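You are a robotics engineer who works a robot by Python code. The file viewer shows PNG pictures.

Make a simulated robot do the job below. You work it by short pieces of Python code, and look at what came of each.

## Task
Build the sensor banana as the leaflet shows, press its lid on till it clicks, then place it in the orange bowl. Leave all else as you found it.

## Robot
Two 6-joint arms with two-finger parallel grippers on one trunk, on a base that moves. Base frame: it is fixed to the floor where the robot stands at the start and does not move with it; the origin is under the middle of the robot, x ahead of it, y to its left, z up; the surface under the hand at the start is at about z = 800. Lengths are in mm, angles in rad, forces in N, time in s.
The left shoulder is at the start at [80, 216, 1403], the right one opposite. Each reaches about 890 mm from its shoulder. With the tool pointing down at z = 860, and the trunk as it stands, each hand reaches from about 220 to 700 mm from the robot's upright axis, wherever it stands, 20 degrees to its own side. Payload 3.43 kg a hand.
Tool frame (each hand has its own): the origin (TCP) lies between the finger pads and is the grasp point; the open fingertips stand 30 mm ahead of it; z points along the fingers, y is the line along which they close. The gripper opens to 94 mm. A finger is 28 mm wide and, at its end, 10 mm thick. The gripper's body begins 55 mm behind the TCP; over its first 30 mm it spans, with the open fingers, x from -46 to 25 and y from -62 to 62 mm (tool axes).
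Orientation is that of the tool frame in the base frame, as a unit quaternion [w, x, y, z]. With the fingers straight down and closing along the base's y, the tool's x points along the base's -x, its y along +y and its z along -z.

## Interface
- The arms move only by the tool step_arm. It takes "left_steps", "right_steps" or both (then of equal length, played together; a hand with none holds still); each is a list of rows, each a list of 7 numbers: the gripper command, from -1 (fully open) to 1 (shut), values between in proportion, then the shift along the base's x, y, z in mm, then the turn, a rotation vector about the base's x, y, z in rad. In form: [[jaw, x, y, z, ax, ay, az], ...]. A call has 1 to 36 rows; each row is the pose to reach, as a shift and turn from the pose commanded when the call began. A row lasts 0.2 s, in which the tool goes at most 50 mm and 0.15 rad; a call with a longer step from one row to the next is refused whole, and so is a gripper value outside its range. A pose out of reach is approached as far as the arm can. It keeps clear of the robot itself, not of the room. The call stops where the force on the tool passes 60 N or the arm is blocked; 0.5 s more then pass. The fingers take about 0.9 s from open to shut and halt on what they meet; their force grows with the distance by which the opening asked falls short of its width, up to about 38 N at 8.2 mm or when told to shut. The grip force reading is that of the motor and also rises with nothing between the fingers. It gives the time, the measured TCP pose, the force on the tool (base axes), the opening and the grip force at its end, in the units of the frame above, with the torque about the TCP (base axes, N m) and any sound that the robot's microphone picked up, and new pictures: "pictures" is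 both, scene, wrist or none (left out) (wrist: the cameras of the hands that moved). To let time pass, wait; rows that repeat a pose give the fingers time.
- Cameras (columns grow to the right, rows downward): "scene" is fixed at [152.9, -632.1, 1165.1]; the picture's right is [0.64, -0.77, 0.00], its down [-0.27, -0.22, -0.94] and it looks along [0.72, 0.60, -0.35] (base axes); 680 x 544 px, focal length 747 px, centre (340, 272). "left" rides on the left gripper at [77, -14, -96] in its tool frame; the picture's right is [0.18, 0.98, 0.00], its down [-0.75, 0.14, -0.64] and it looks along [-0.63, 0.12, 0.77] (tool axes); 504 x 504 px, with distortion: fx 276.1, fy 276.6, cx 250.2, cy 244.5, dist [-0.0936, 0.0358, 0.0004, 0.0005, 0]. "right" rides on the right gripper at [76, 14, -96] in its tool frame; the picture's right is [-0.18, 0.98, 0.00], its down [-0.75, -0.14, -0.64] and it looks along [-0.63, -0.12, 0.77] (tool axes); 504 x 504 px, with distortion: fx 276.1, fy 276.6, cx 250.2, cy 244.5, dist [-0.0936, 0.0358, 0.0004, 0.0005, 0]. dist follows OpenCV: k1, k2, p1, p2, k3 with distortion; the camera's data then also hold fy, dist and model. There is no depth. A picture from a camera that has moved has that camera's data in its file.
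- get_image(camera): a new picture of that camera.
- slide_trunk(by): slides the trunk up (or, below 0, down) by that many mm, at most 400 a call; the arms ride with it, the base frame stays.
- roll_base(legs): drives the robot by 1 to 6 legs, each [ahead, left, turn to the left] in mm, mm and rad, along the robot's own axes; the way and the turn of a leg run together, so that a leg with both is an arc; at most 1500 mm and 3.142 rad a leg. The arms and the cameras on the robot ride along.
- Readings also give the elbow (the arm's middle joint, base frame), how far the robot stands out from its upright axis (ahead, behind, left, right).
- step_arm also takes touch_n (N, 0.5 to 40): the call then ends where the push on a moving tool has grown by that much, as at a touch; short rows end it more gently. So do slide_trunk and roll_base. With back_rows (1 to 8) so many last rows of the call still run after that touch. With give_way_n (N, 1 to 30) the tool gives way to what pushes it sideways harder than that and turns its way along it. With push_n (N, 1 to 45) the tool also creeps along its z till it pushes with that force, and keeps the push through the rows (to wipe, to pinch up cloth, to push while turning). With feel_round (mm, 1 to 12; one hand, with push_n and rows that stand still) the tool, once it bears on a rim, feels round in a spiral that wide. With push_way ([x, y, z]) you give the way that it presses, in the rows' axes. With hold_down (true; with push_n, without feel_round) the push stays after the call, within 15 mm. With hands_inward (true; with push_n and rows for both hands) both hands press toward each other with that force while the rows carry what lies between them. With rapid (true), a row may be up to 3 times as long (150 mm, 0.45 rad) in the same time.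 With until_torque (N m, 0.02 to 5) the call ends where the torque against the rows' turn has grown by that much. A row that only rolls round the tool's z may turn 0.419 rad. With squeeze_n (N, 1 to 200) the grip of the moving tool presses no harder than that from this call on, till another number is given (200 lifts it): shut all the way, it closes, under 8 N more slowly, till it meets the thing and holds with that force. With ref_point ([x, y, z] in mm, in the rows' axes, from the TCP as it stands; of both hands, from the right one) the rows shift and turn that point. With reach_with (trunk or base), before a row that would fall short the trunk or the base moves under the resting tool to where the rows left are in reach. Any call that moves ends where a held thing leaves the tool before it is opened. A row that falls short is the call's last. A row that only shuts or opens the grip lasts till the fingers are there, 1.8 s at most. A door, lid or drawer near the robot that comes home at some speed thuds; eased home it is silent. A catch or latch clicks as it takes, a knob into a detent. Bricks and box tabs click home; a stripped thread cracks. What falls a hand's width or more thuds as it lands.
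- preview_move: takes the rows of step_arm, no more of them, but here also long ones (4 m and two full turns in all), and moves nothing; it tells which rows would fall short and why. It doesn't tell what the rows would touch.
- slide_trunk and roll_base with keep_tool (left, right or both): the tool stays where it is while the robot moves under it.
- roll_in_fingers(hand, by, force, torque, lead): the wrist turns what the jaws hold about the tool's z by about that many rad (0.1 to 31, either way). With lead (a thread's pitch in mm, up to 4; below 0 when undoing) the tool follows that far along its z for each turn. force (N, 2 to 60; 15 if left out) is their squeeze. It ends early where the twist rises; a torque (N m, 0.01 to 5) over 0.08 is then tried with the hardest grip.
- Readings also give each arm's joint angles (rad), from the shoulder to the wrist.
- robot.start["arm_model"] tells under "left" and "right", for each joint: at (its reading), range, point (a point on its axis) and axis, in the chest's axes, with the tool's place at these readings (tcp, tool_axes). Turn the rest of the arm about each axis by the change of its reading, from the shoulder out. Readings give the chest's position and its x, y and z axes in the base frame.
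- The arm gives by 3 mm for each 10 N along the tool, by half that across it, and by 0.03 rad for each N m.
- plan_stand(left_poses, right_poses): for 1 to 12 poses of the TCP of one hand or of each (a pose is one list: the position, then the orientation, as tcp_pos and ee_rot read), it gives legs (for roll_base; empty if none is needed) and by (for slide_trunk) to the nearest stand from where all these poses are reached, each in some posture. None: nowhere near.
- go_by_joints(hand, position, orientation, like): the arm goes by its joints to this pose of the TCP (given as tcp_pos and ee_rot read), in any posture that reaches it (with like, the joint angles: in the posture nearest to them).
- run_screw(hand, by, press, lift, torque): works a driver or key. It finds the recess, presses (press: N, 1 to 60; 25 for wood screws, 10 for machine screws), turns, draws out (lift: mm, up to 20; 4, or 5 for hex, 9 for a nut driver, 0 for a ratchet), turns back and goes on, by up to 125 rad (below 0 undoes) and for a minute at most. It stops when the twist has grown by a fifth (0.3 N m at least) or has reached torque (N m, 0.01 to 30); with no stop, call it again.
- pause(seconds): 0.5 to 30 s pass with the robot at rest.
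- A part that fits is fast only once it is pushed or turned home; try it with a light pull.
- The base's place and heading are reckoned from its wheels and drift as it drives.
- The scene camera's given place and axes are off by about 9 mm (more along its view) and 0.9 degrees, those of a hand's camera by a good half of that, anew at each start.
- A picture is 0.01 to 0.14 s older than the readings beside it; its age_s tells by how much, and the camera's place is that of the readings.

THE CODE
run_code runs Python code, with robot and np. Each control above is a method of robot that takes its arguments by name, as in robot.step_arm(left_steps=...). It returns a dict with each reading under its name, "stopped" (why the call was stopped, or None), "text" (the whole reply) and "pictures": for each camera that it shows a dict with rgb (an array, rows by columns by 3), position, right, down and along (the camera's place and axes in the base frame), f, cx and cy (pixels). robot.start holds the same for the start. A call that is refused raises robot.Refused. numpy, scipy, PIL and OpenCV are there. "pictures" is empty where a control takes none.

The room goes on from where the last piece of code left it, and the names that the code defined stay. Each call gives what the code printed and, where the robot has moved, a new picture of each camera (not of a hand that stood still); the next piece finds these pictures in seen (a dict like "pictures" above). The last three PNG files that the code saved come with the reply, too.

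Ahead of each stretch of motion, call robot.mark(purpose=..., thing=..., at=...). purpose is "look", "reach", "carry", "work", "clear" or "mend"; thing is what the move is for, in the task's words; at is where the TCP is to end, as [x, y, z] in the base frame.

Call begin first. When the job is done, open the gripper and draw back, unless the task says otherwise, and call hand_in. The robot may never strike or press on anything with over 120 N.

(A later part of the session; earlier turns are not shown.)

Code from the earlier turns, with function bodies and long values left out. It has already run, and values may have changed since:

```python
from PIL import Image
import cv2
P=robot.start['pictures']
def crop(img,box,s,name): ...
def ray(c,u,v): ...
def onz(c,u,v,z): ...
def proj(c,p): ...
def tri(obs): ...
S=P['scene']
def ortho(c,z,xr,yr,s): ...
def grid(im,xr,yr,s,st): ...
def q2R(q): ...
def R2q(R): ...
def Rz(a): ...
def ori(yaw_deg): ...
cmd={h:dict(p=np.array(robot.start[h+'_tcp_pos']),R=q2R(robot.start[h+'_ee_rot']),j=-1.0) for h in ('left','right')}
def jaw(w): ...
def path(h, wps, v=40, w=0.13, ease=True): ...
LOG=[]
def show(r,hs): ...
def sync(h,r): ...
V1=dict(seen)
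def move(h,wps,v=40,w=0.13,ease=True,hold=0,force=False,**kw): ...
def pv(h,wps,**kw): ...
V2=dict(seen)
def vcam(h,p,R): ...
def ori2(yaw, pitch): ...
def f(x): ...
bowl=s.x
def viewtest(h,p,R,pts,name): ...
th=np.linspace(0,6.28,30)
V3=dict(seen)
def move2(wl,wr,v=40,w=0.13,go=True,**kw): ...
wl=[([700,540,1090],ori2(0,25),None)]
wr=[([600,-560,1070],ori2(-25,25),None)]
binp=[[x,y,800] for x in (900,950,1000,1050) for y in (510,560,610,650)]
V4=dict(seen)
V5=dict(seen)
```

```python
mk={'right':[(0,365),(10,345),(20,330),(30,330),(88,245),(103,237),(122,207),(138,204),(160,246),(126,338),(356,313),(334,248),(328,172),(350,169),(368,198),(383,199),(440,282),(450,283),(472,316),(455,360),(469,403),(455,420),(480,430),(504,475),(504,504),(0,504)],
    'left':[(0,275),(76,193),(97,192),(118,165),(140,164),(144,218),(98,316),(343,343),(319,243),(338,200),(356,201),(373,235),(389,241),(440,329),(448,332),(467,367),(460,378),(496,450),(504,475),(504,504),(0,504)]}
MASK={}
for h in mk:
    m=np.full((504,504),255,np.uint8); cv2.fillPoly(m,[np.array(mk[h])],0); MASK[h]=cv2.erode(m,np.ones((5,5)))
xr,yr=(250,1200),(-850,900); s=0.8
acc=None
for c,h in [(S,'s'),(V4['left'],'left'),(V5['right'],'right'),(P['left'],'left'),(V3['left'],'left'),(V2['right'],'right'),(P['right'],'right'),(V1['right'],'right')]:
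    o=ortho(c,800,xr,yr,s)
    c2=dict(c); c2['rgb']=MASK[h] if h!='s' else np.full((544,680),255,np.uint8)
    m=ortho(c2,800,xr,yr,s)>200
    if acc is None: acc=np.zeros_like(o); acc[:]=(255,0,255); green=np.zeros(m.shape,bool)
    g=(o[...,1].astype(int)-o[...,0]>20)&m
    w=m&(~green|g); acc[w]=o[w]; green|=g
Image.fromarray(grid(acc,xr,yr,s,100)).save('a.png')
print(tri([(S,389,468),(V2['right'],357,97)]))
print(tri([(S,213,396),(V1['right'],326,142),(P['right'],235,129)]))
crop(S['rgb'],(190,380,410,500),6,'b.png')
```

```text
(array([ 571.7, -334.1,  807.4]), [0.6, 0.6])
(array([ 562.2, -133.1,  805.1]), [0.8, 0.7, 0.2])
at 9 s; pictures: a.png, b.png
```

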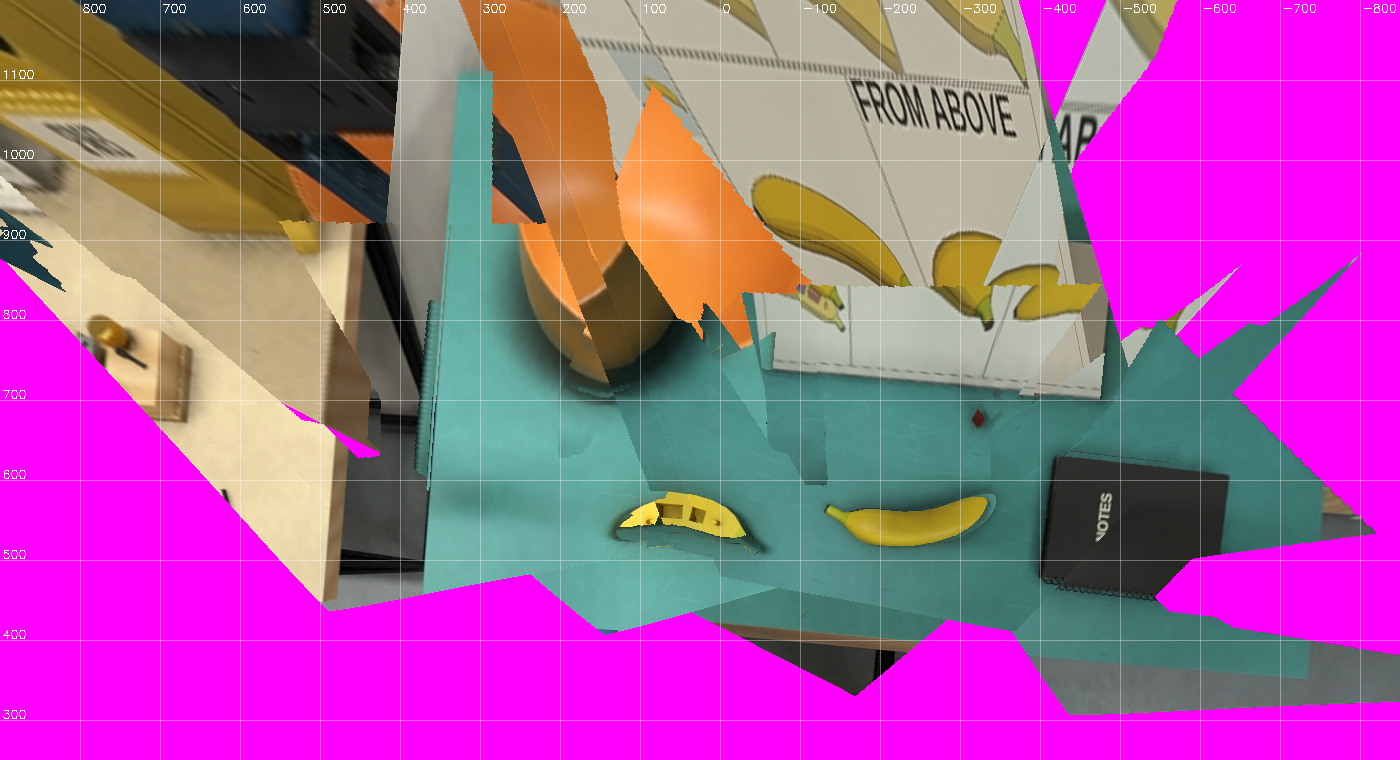

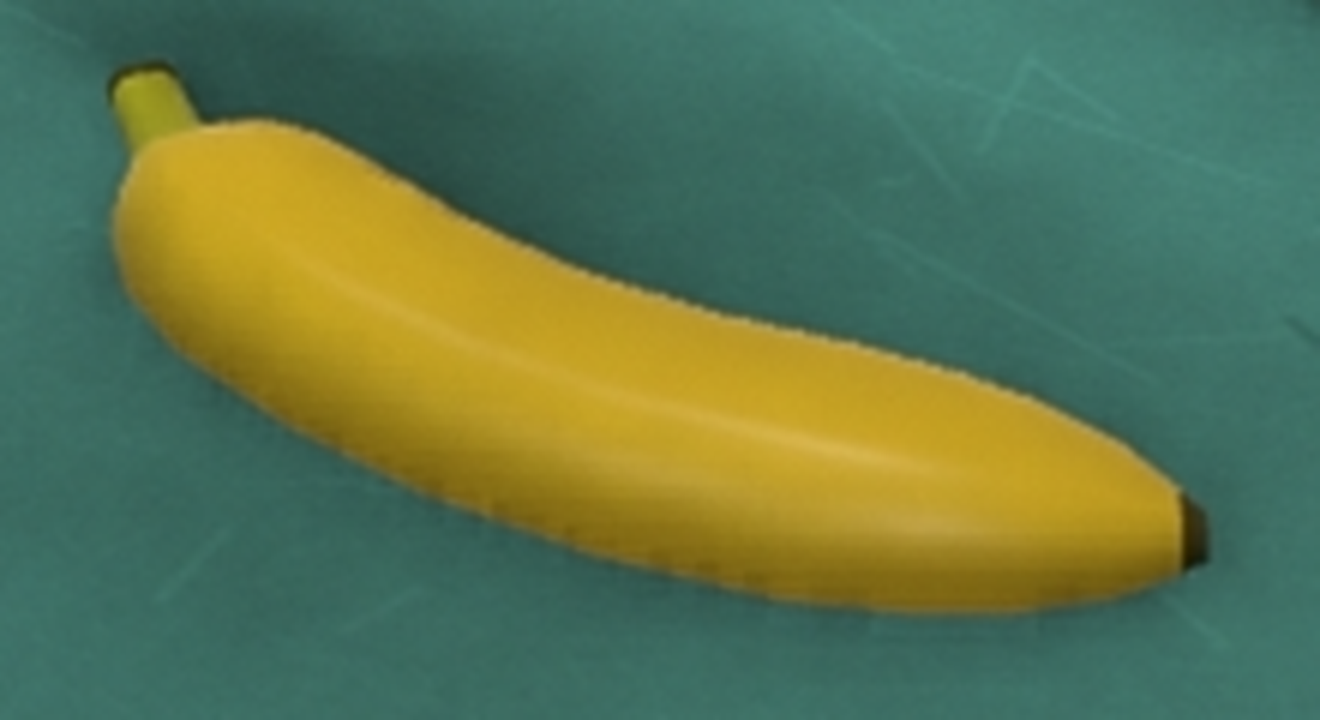

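```python
print(V3.keys(),V4.keys(),V5.keys(),seen.keys())
VL1=V4['left']; VL2=V5['left']; VR3=seen['right']
wl=[([520,560,1090],ori2(75,40),None)]
wr=[([420,-520,1070],ori2(-115,45),None)]
move2(wl,wr,go=False)
Image.fromarray(grid(ortho(VL2,800,(600,1200),(0,1200),1.1),(600,1200),(0,1200),1.1,100)).save('a.png')
Image.fromarray(grid(ortho(VR3,800,(500,1200),(-900,-200),1.4),(500,1200),(-900,-200),1.4,100)).save('b.png')
crop(P['left']['rgb'],(424,150,504,460),4,'c.png')
```

```text
dict_keys(['scene', 'right', 'left']) dict_keys(['scene', 'right', 'left']) dict_keys(['scene', 'right', 'left']) dict_keys(['scene', 'right', 'left'])
NOT MOVED 12 every row is in reach
at 9 s; pictures: scene, a.png, b.png, c.png
```

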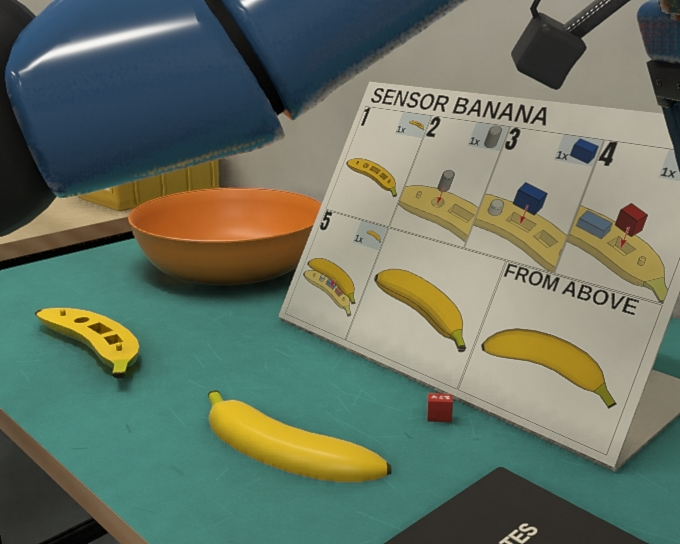

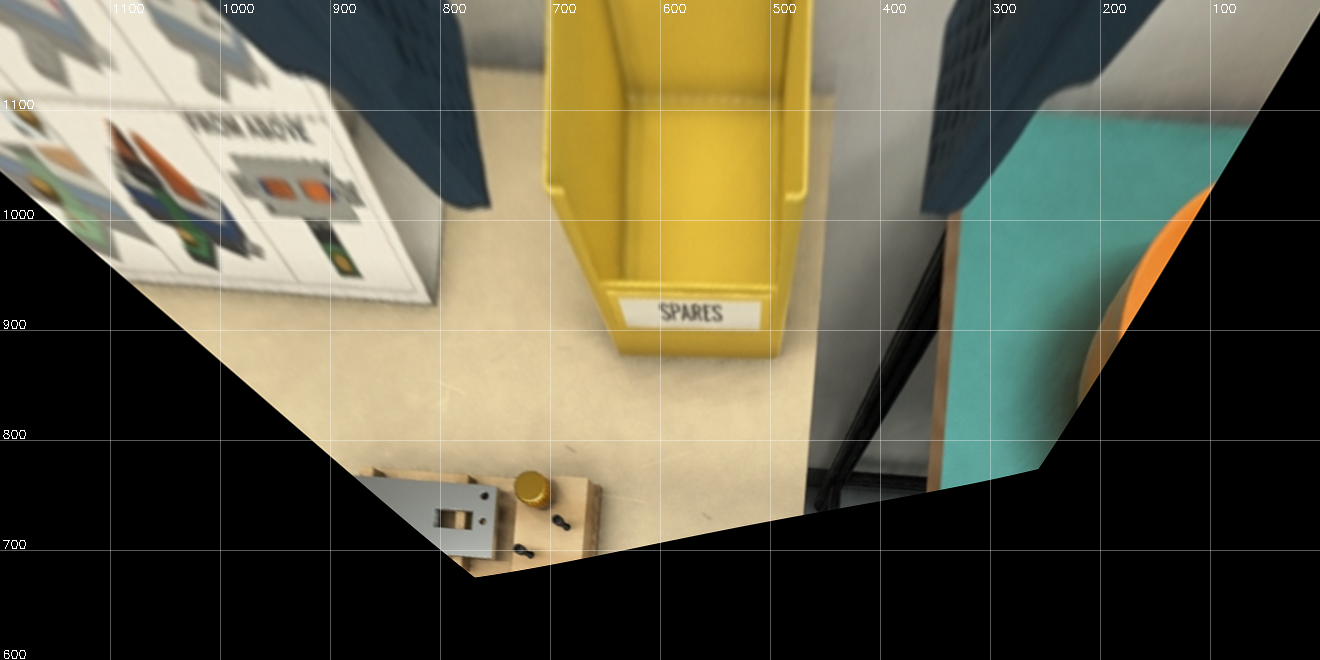

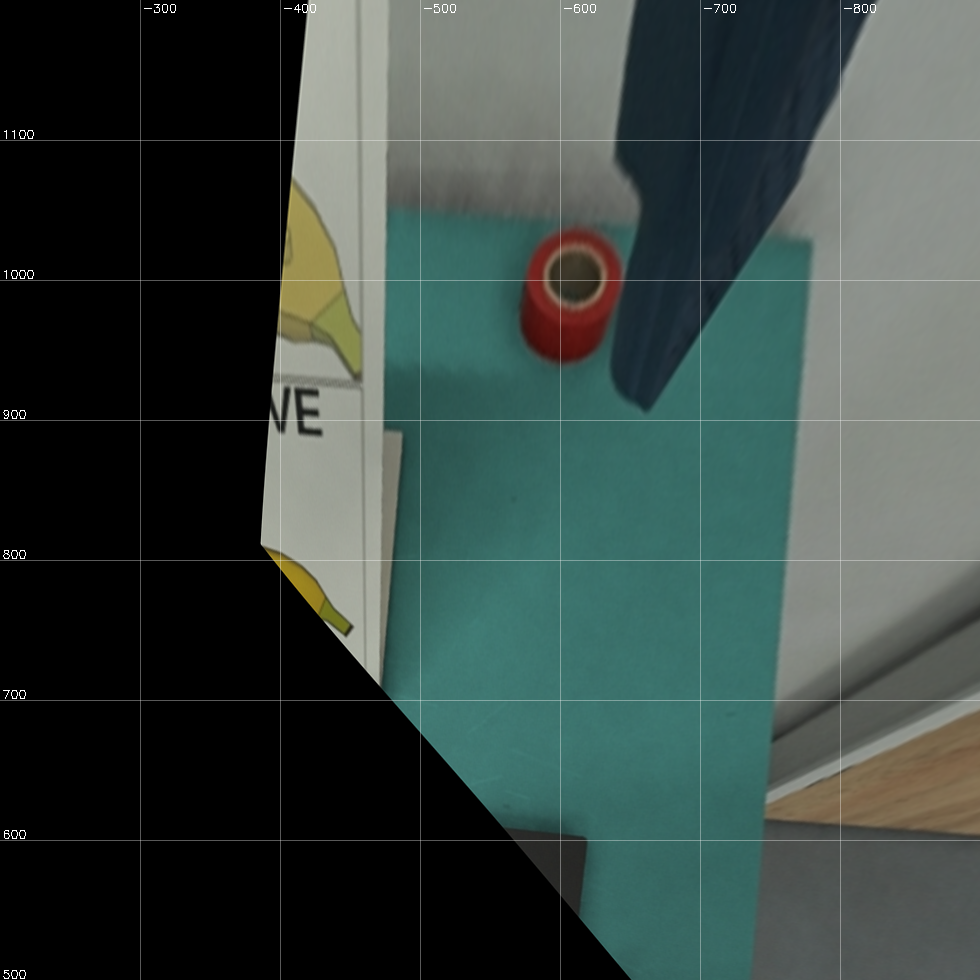

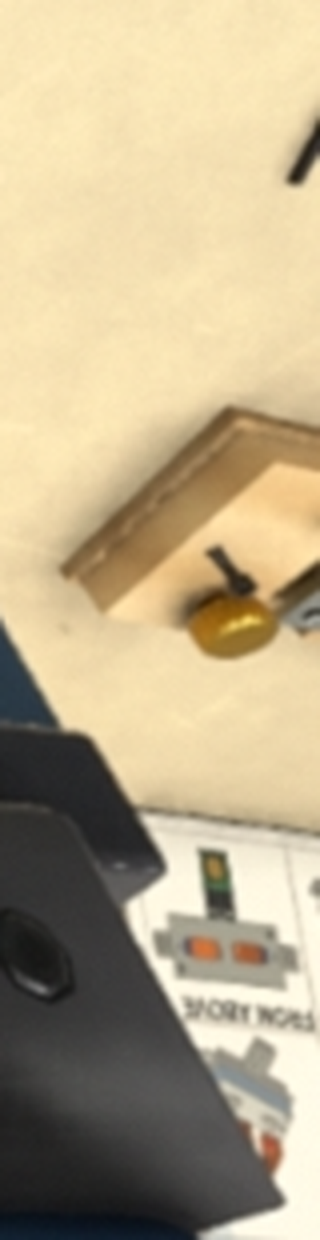

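```python
robot.mark(purpose='look',thing='parts of the sensor banana',at=[520,560,1090])
r=move2(wl,wr)
```

```text
t 12.1 stopped: None
left pos [519.3, 561.1, 1088.7] rot(deg) [26.09, -34.11, 71.61] F [0.1, -0.2, -0.8] T [0.0, 0.02, 0.0] w 94.0 g 0.0 q [0.494, 0.421, 0.0, 1.787, -0.489, -1.669, 0.628]
right pos [419.3, -519.6, 1070.9] rot(deg) [-44.8, -28.57, -108.06] F [0.6, 0.1, 0.1] T [0.0, -0.03, -0.02] w 94.1 g 0.0 q [0.405, 0.328, 0.0, 1.831, -0.887, -1.991, 1.148]
at 12 s; pictures: scene, right, left
```

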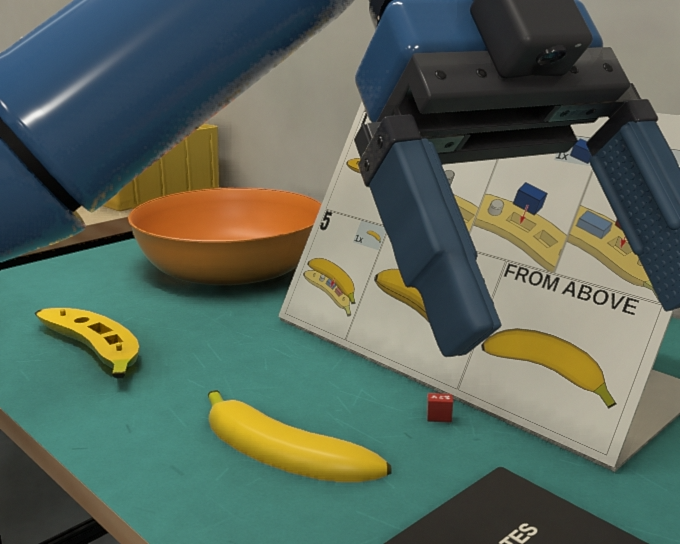

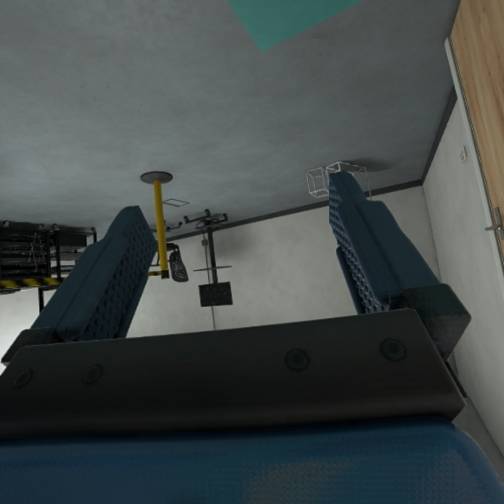

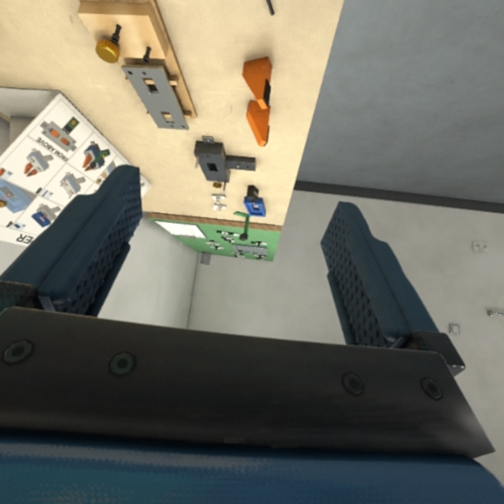

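```python
VL3=seen['left'];VR4=seen['right']
def cropr(img,box,s,name):
    im=Image.fromarray(img).crop(box); im=im.resize((int(im.width*s),int(im.height*s)),Image.LANCZOS).rotate(180); im.save(name)
cropr(VL3['rgb'],(130,110,310,280),7,'a.png')
cropr(VL3['rgb'],(0,0,350,280),4,'b.png')
cropr(VR4['rgb'],(0,140,300,340),4.5,'c.png')
```

```text
at 12 s; pictures: a.png, b.png, c.png
```

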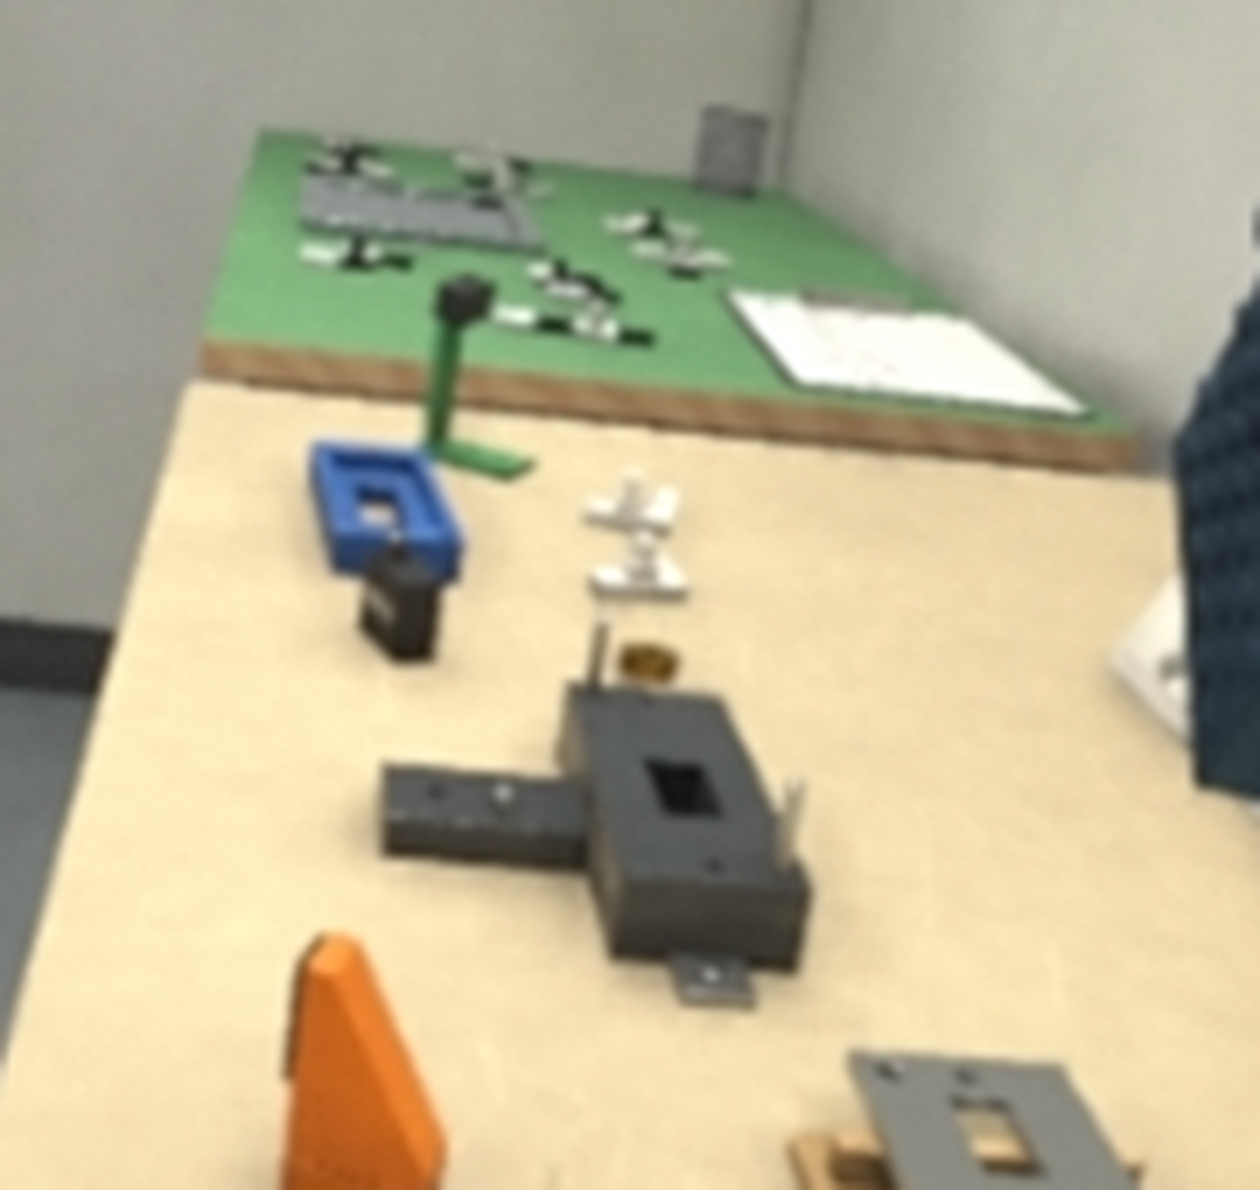

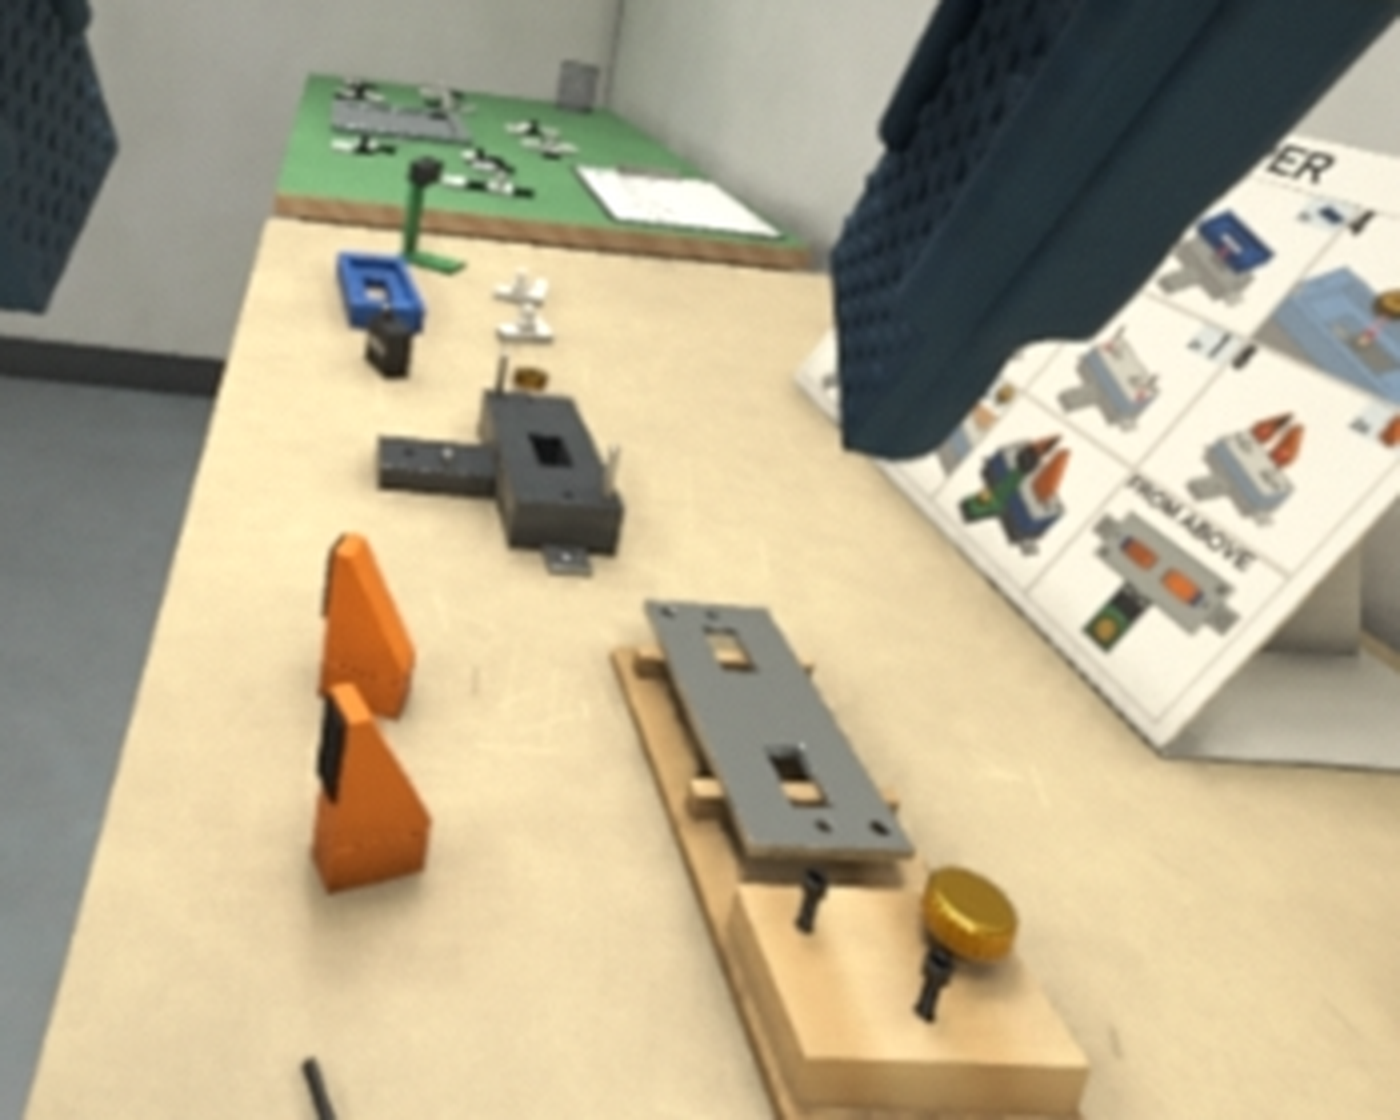

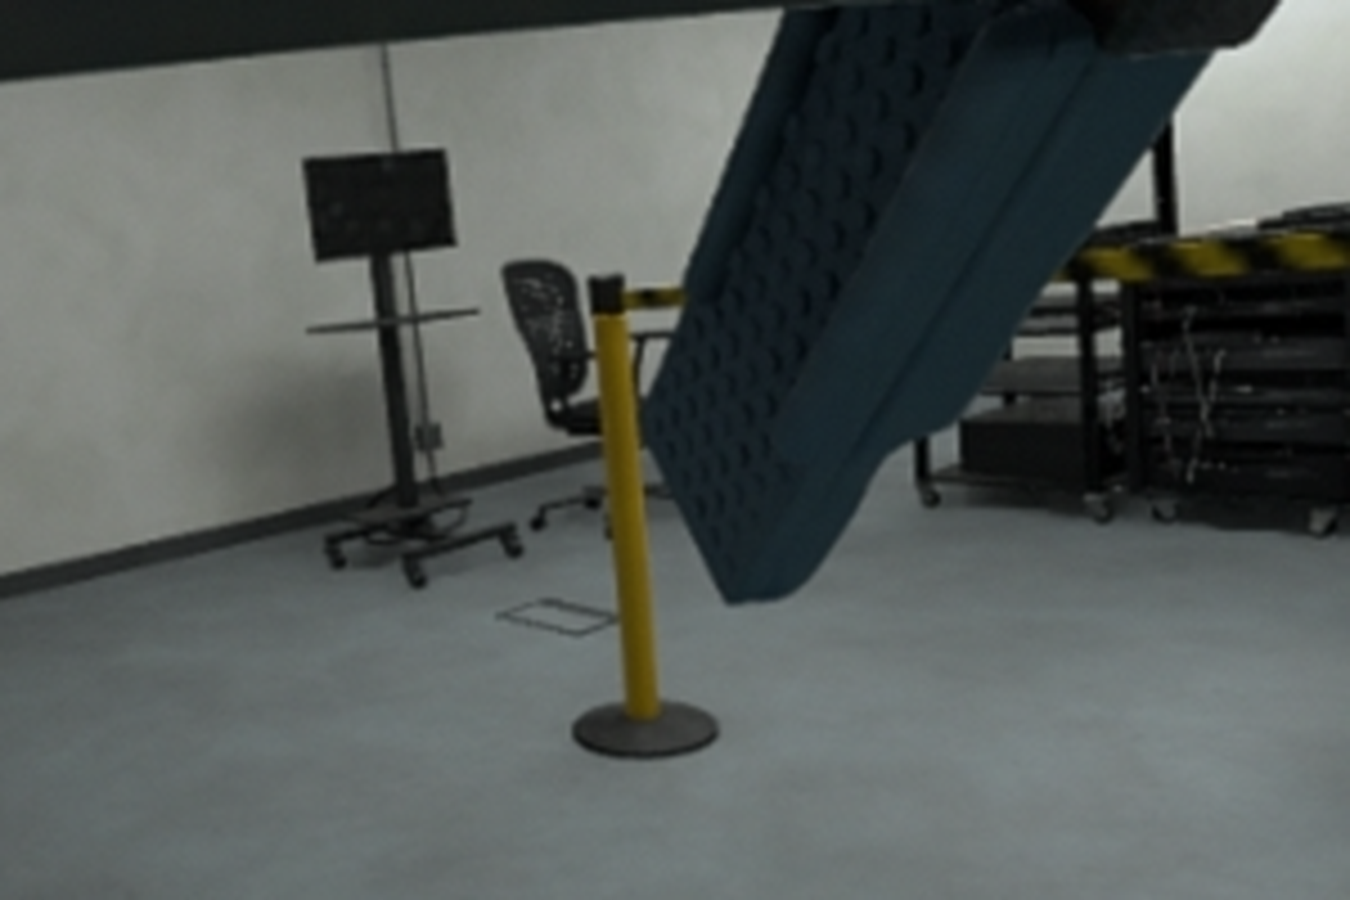

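```python
pts=[[x,y,800] for x in (800,900,1000,1060) for y in (-450,-350,-250,-150,-50,50)]+list(np.c_[bowl[0]+50*np.cos(th),bowl[1]+50*np.sin(th),0*th+805])
viewtest('left',[770,200,1060],ori2(-70,15),pts,'a.png')
pv('left',[([770,200,1060],ori2(-70,15),None)])
pv('left',[([740,200,1060],ori2(-65,18),None)])
viewtest('left',[740,200,1060],ori2(-65,18),pts,'b.png')
```

```text
21 left hand would fall short: row 21 (row 21: the arm is stretched; short by 4.0 mm and 0.017 rad; the last pose is in reach with the trunk moved by -50.0 mm; with reach_with the robot looks for a place from which the rows are in reach)
20 every row is in reach
at 12 s; pictures: scene, a.png, b.png
```

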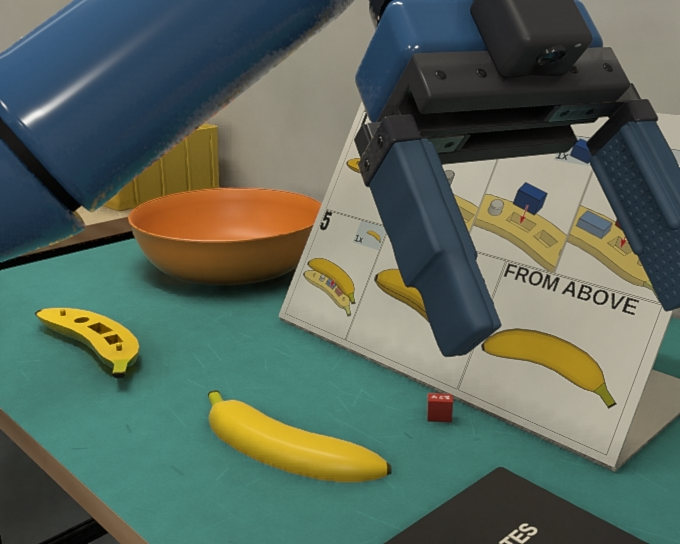

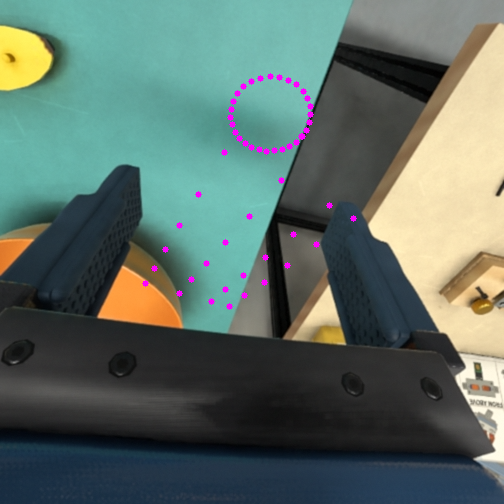

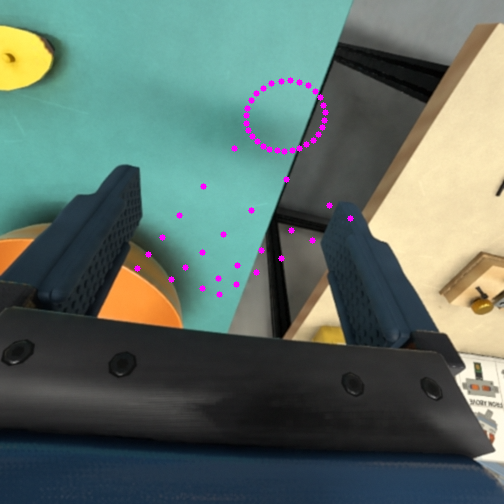

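```python
wl=[([755,200,1060],ori2(-62,18),None)]
wr=[([475,-330,945],ori2(0,0),None)]
robot.mark(purpose='look',thing='parts of the sensor banana',at=[755,200,1060])
r=move2(wl,wr,w=0.145)
```

```text
t 16.2 stopped: None
left pos [756.6, 199.9, 1059.3] rot(deg) [-9.66, -16.18, -61.48] F [0.3, 0.3, -0.9] T [-0.01, 0.01, -0.02] w 94.0 g 0.0 q [0.061, 1.018, 0.0, 0.705, 0.284, -1.588, -1.119]
right pos [475.2, -329.4, 945.6] rot(deg) [0.0, -0.11, -0.23] F [-0.1, -0.6, 0.1] T [0.03, -0.01, 0.01] w 94.1 g 0.0 q [0.281, 0.192, 0.0, 1.805, 0.002, -1.993, -0.276]
at 16 s; pictures: scene, right, left
```

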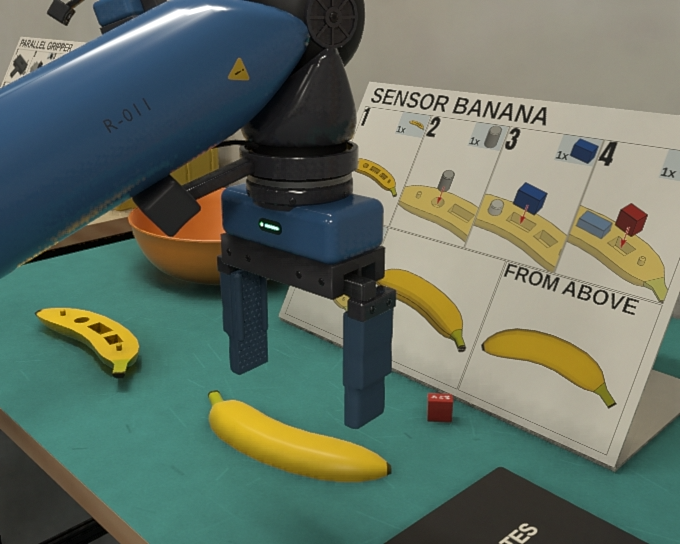

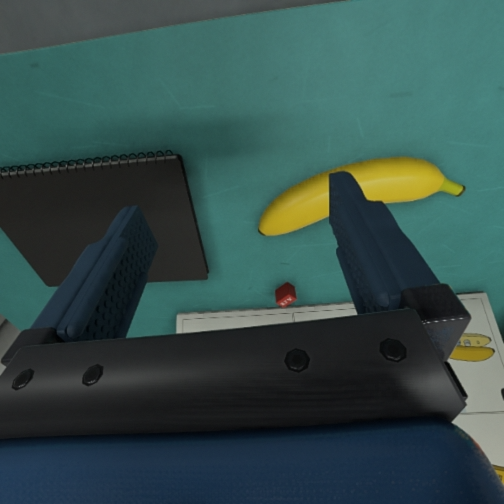

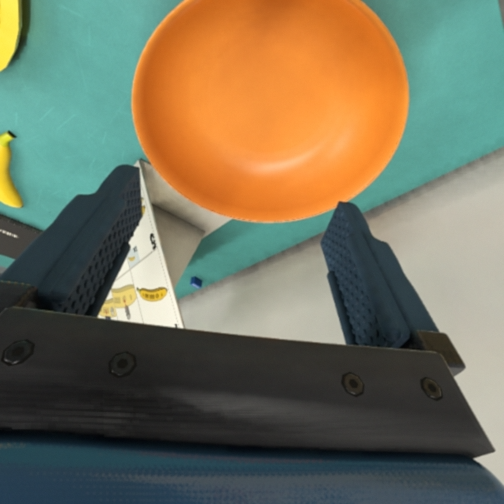

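```python
VL4=seen['left'];VR5=seen['right']
cropr(VL4['rgb'],(130,150,300,335),7,'a.png')
print(onz(VL4,196,282,810))
Image.fromarray(grid(ortho(VL4,800,(600,1200),(-600,400),1.3),(600,1200),(-600,400),1.3,100)).save('b.png')
cropr(VL4['rgb'],(170,255,230,310),18,'c.png')
```

```text
[ 997.5 -378.4  810. ]
at 16 s; pictures: a.png, b.png, c.png
```

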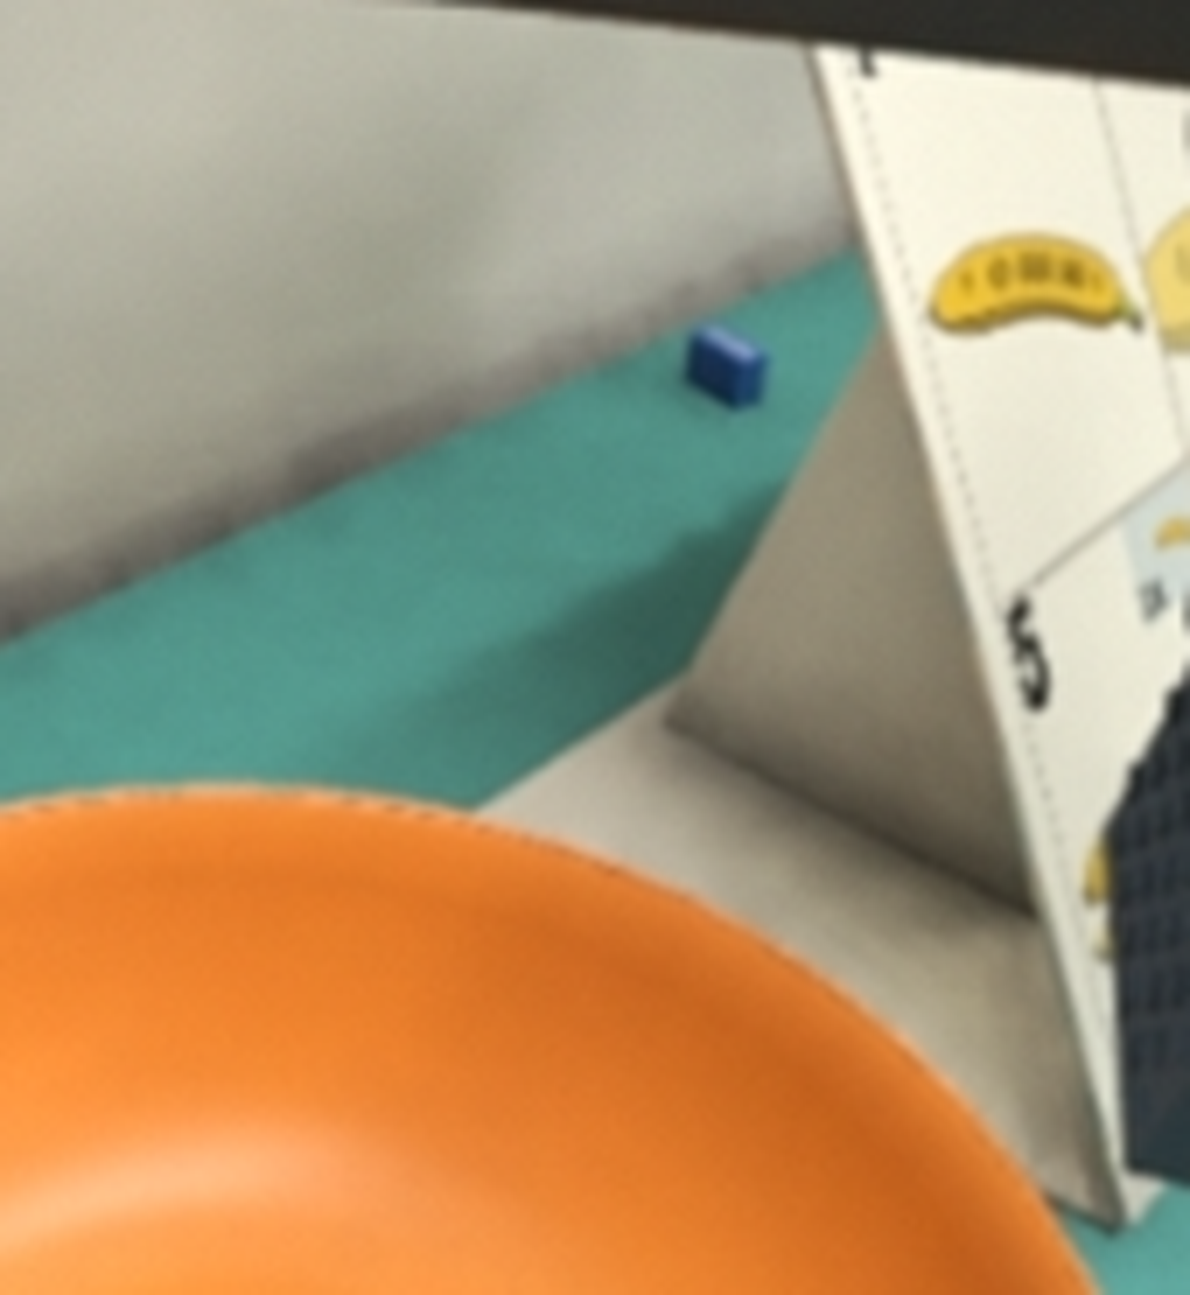

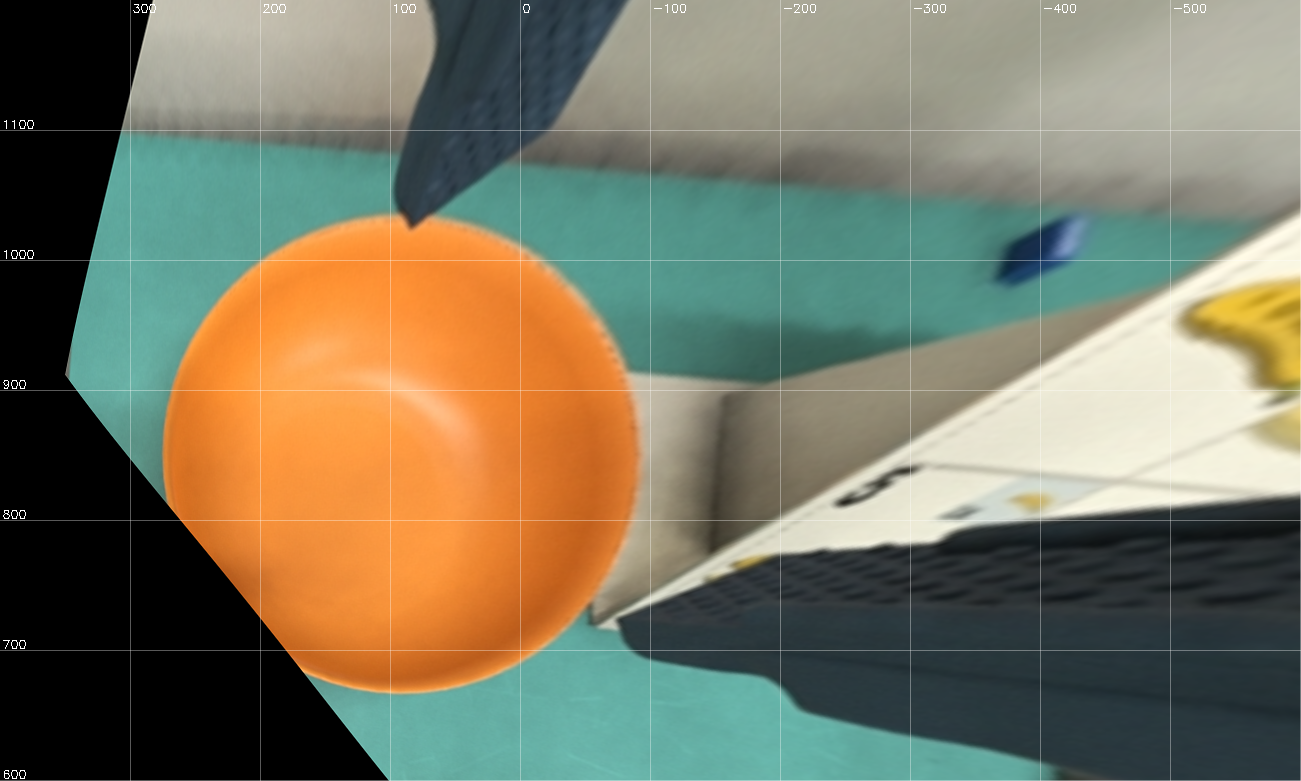

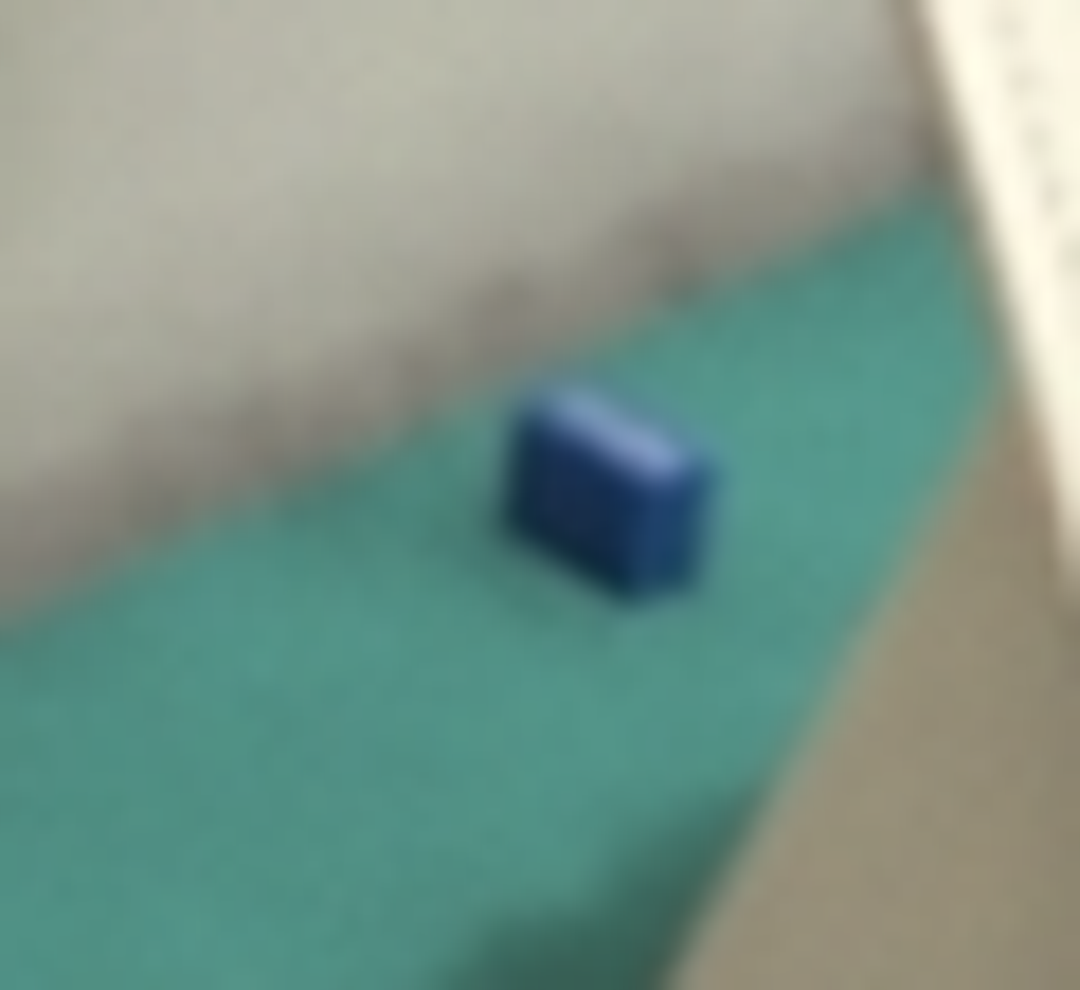

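```python
VR2=V2['right'];VR1=V1['right'];VR0=P['right'];VL0=P['left']
xr,yr=(330,1150),(-830,420); s=1.15
acc=None
for c,h in [(S,'s'),(VL2,'left'),(VR3,'right'),(VR4,'right'),(VL0,'left'),(VL1,'left'),(VL4,'left'),(VR2,'right'),(VR0,'right'),(VR1,'right'),(VR5,'right')]:
    o=ortho(c,800,xr,yr,s)
    c2=dict(c); c2['rgb']=MASK[h] if h!='s' else np.full((544,680),255,np.uint8)
    m=ortho(c2,800,xr,yr,s)>200
    if acc is None: acc=np.zeros_like(o); acc[:]=(255,0,255); green=np.zeros(m.shape,bool)
    g=(o[...,1].astype(int)-o[...,0]>20)&(o[...,1].astype(int)-o[...,2]>-3)&m
    w=g; acc[w]=o[w]; green|=g
Image.fromarray(grid(acc,xr,yr,s,100)).save('a.png')
crop(VR3['rgb'],(250,0,504,260),5,'b.png')
# leaflet plane
print('BL',tri([(S,280,319),(VR0,334,268),(VL1,163,290),(VL4,139,159)]))
print('BR',tri([(S,617,470),(VR0,2,288),(VR5,177,313)]))
```

```text
BL (array([725.2, -56.1, 808.6]), [5.6, 6.7, 1.8, 9.0])
BR (array([ 693. , -476.4,  808.3]), [3.7, 2.1, 1.8])
at 16 s; pictures: a.png, b.png
```

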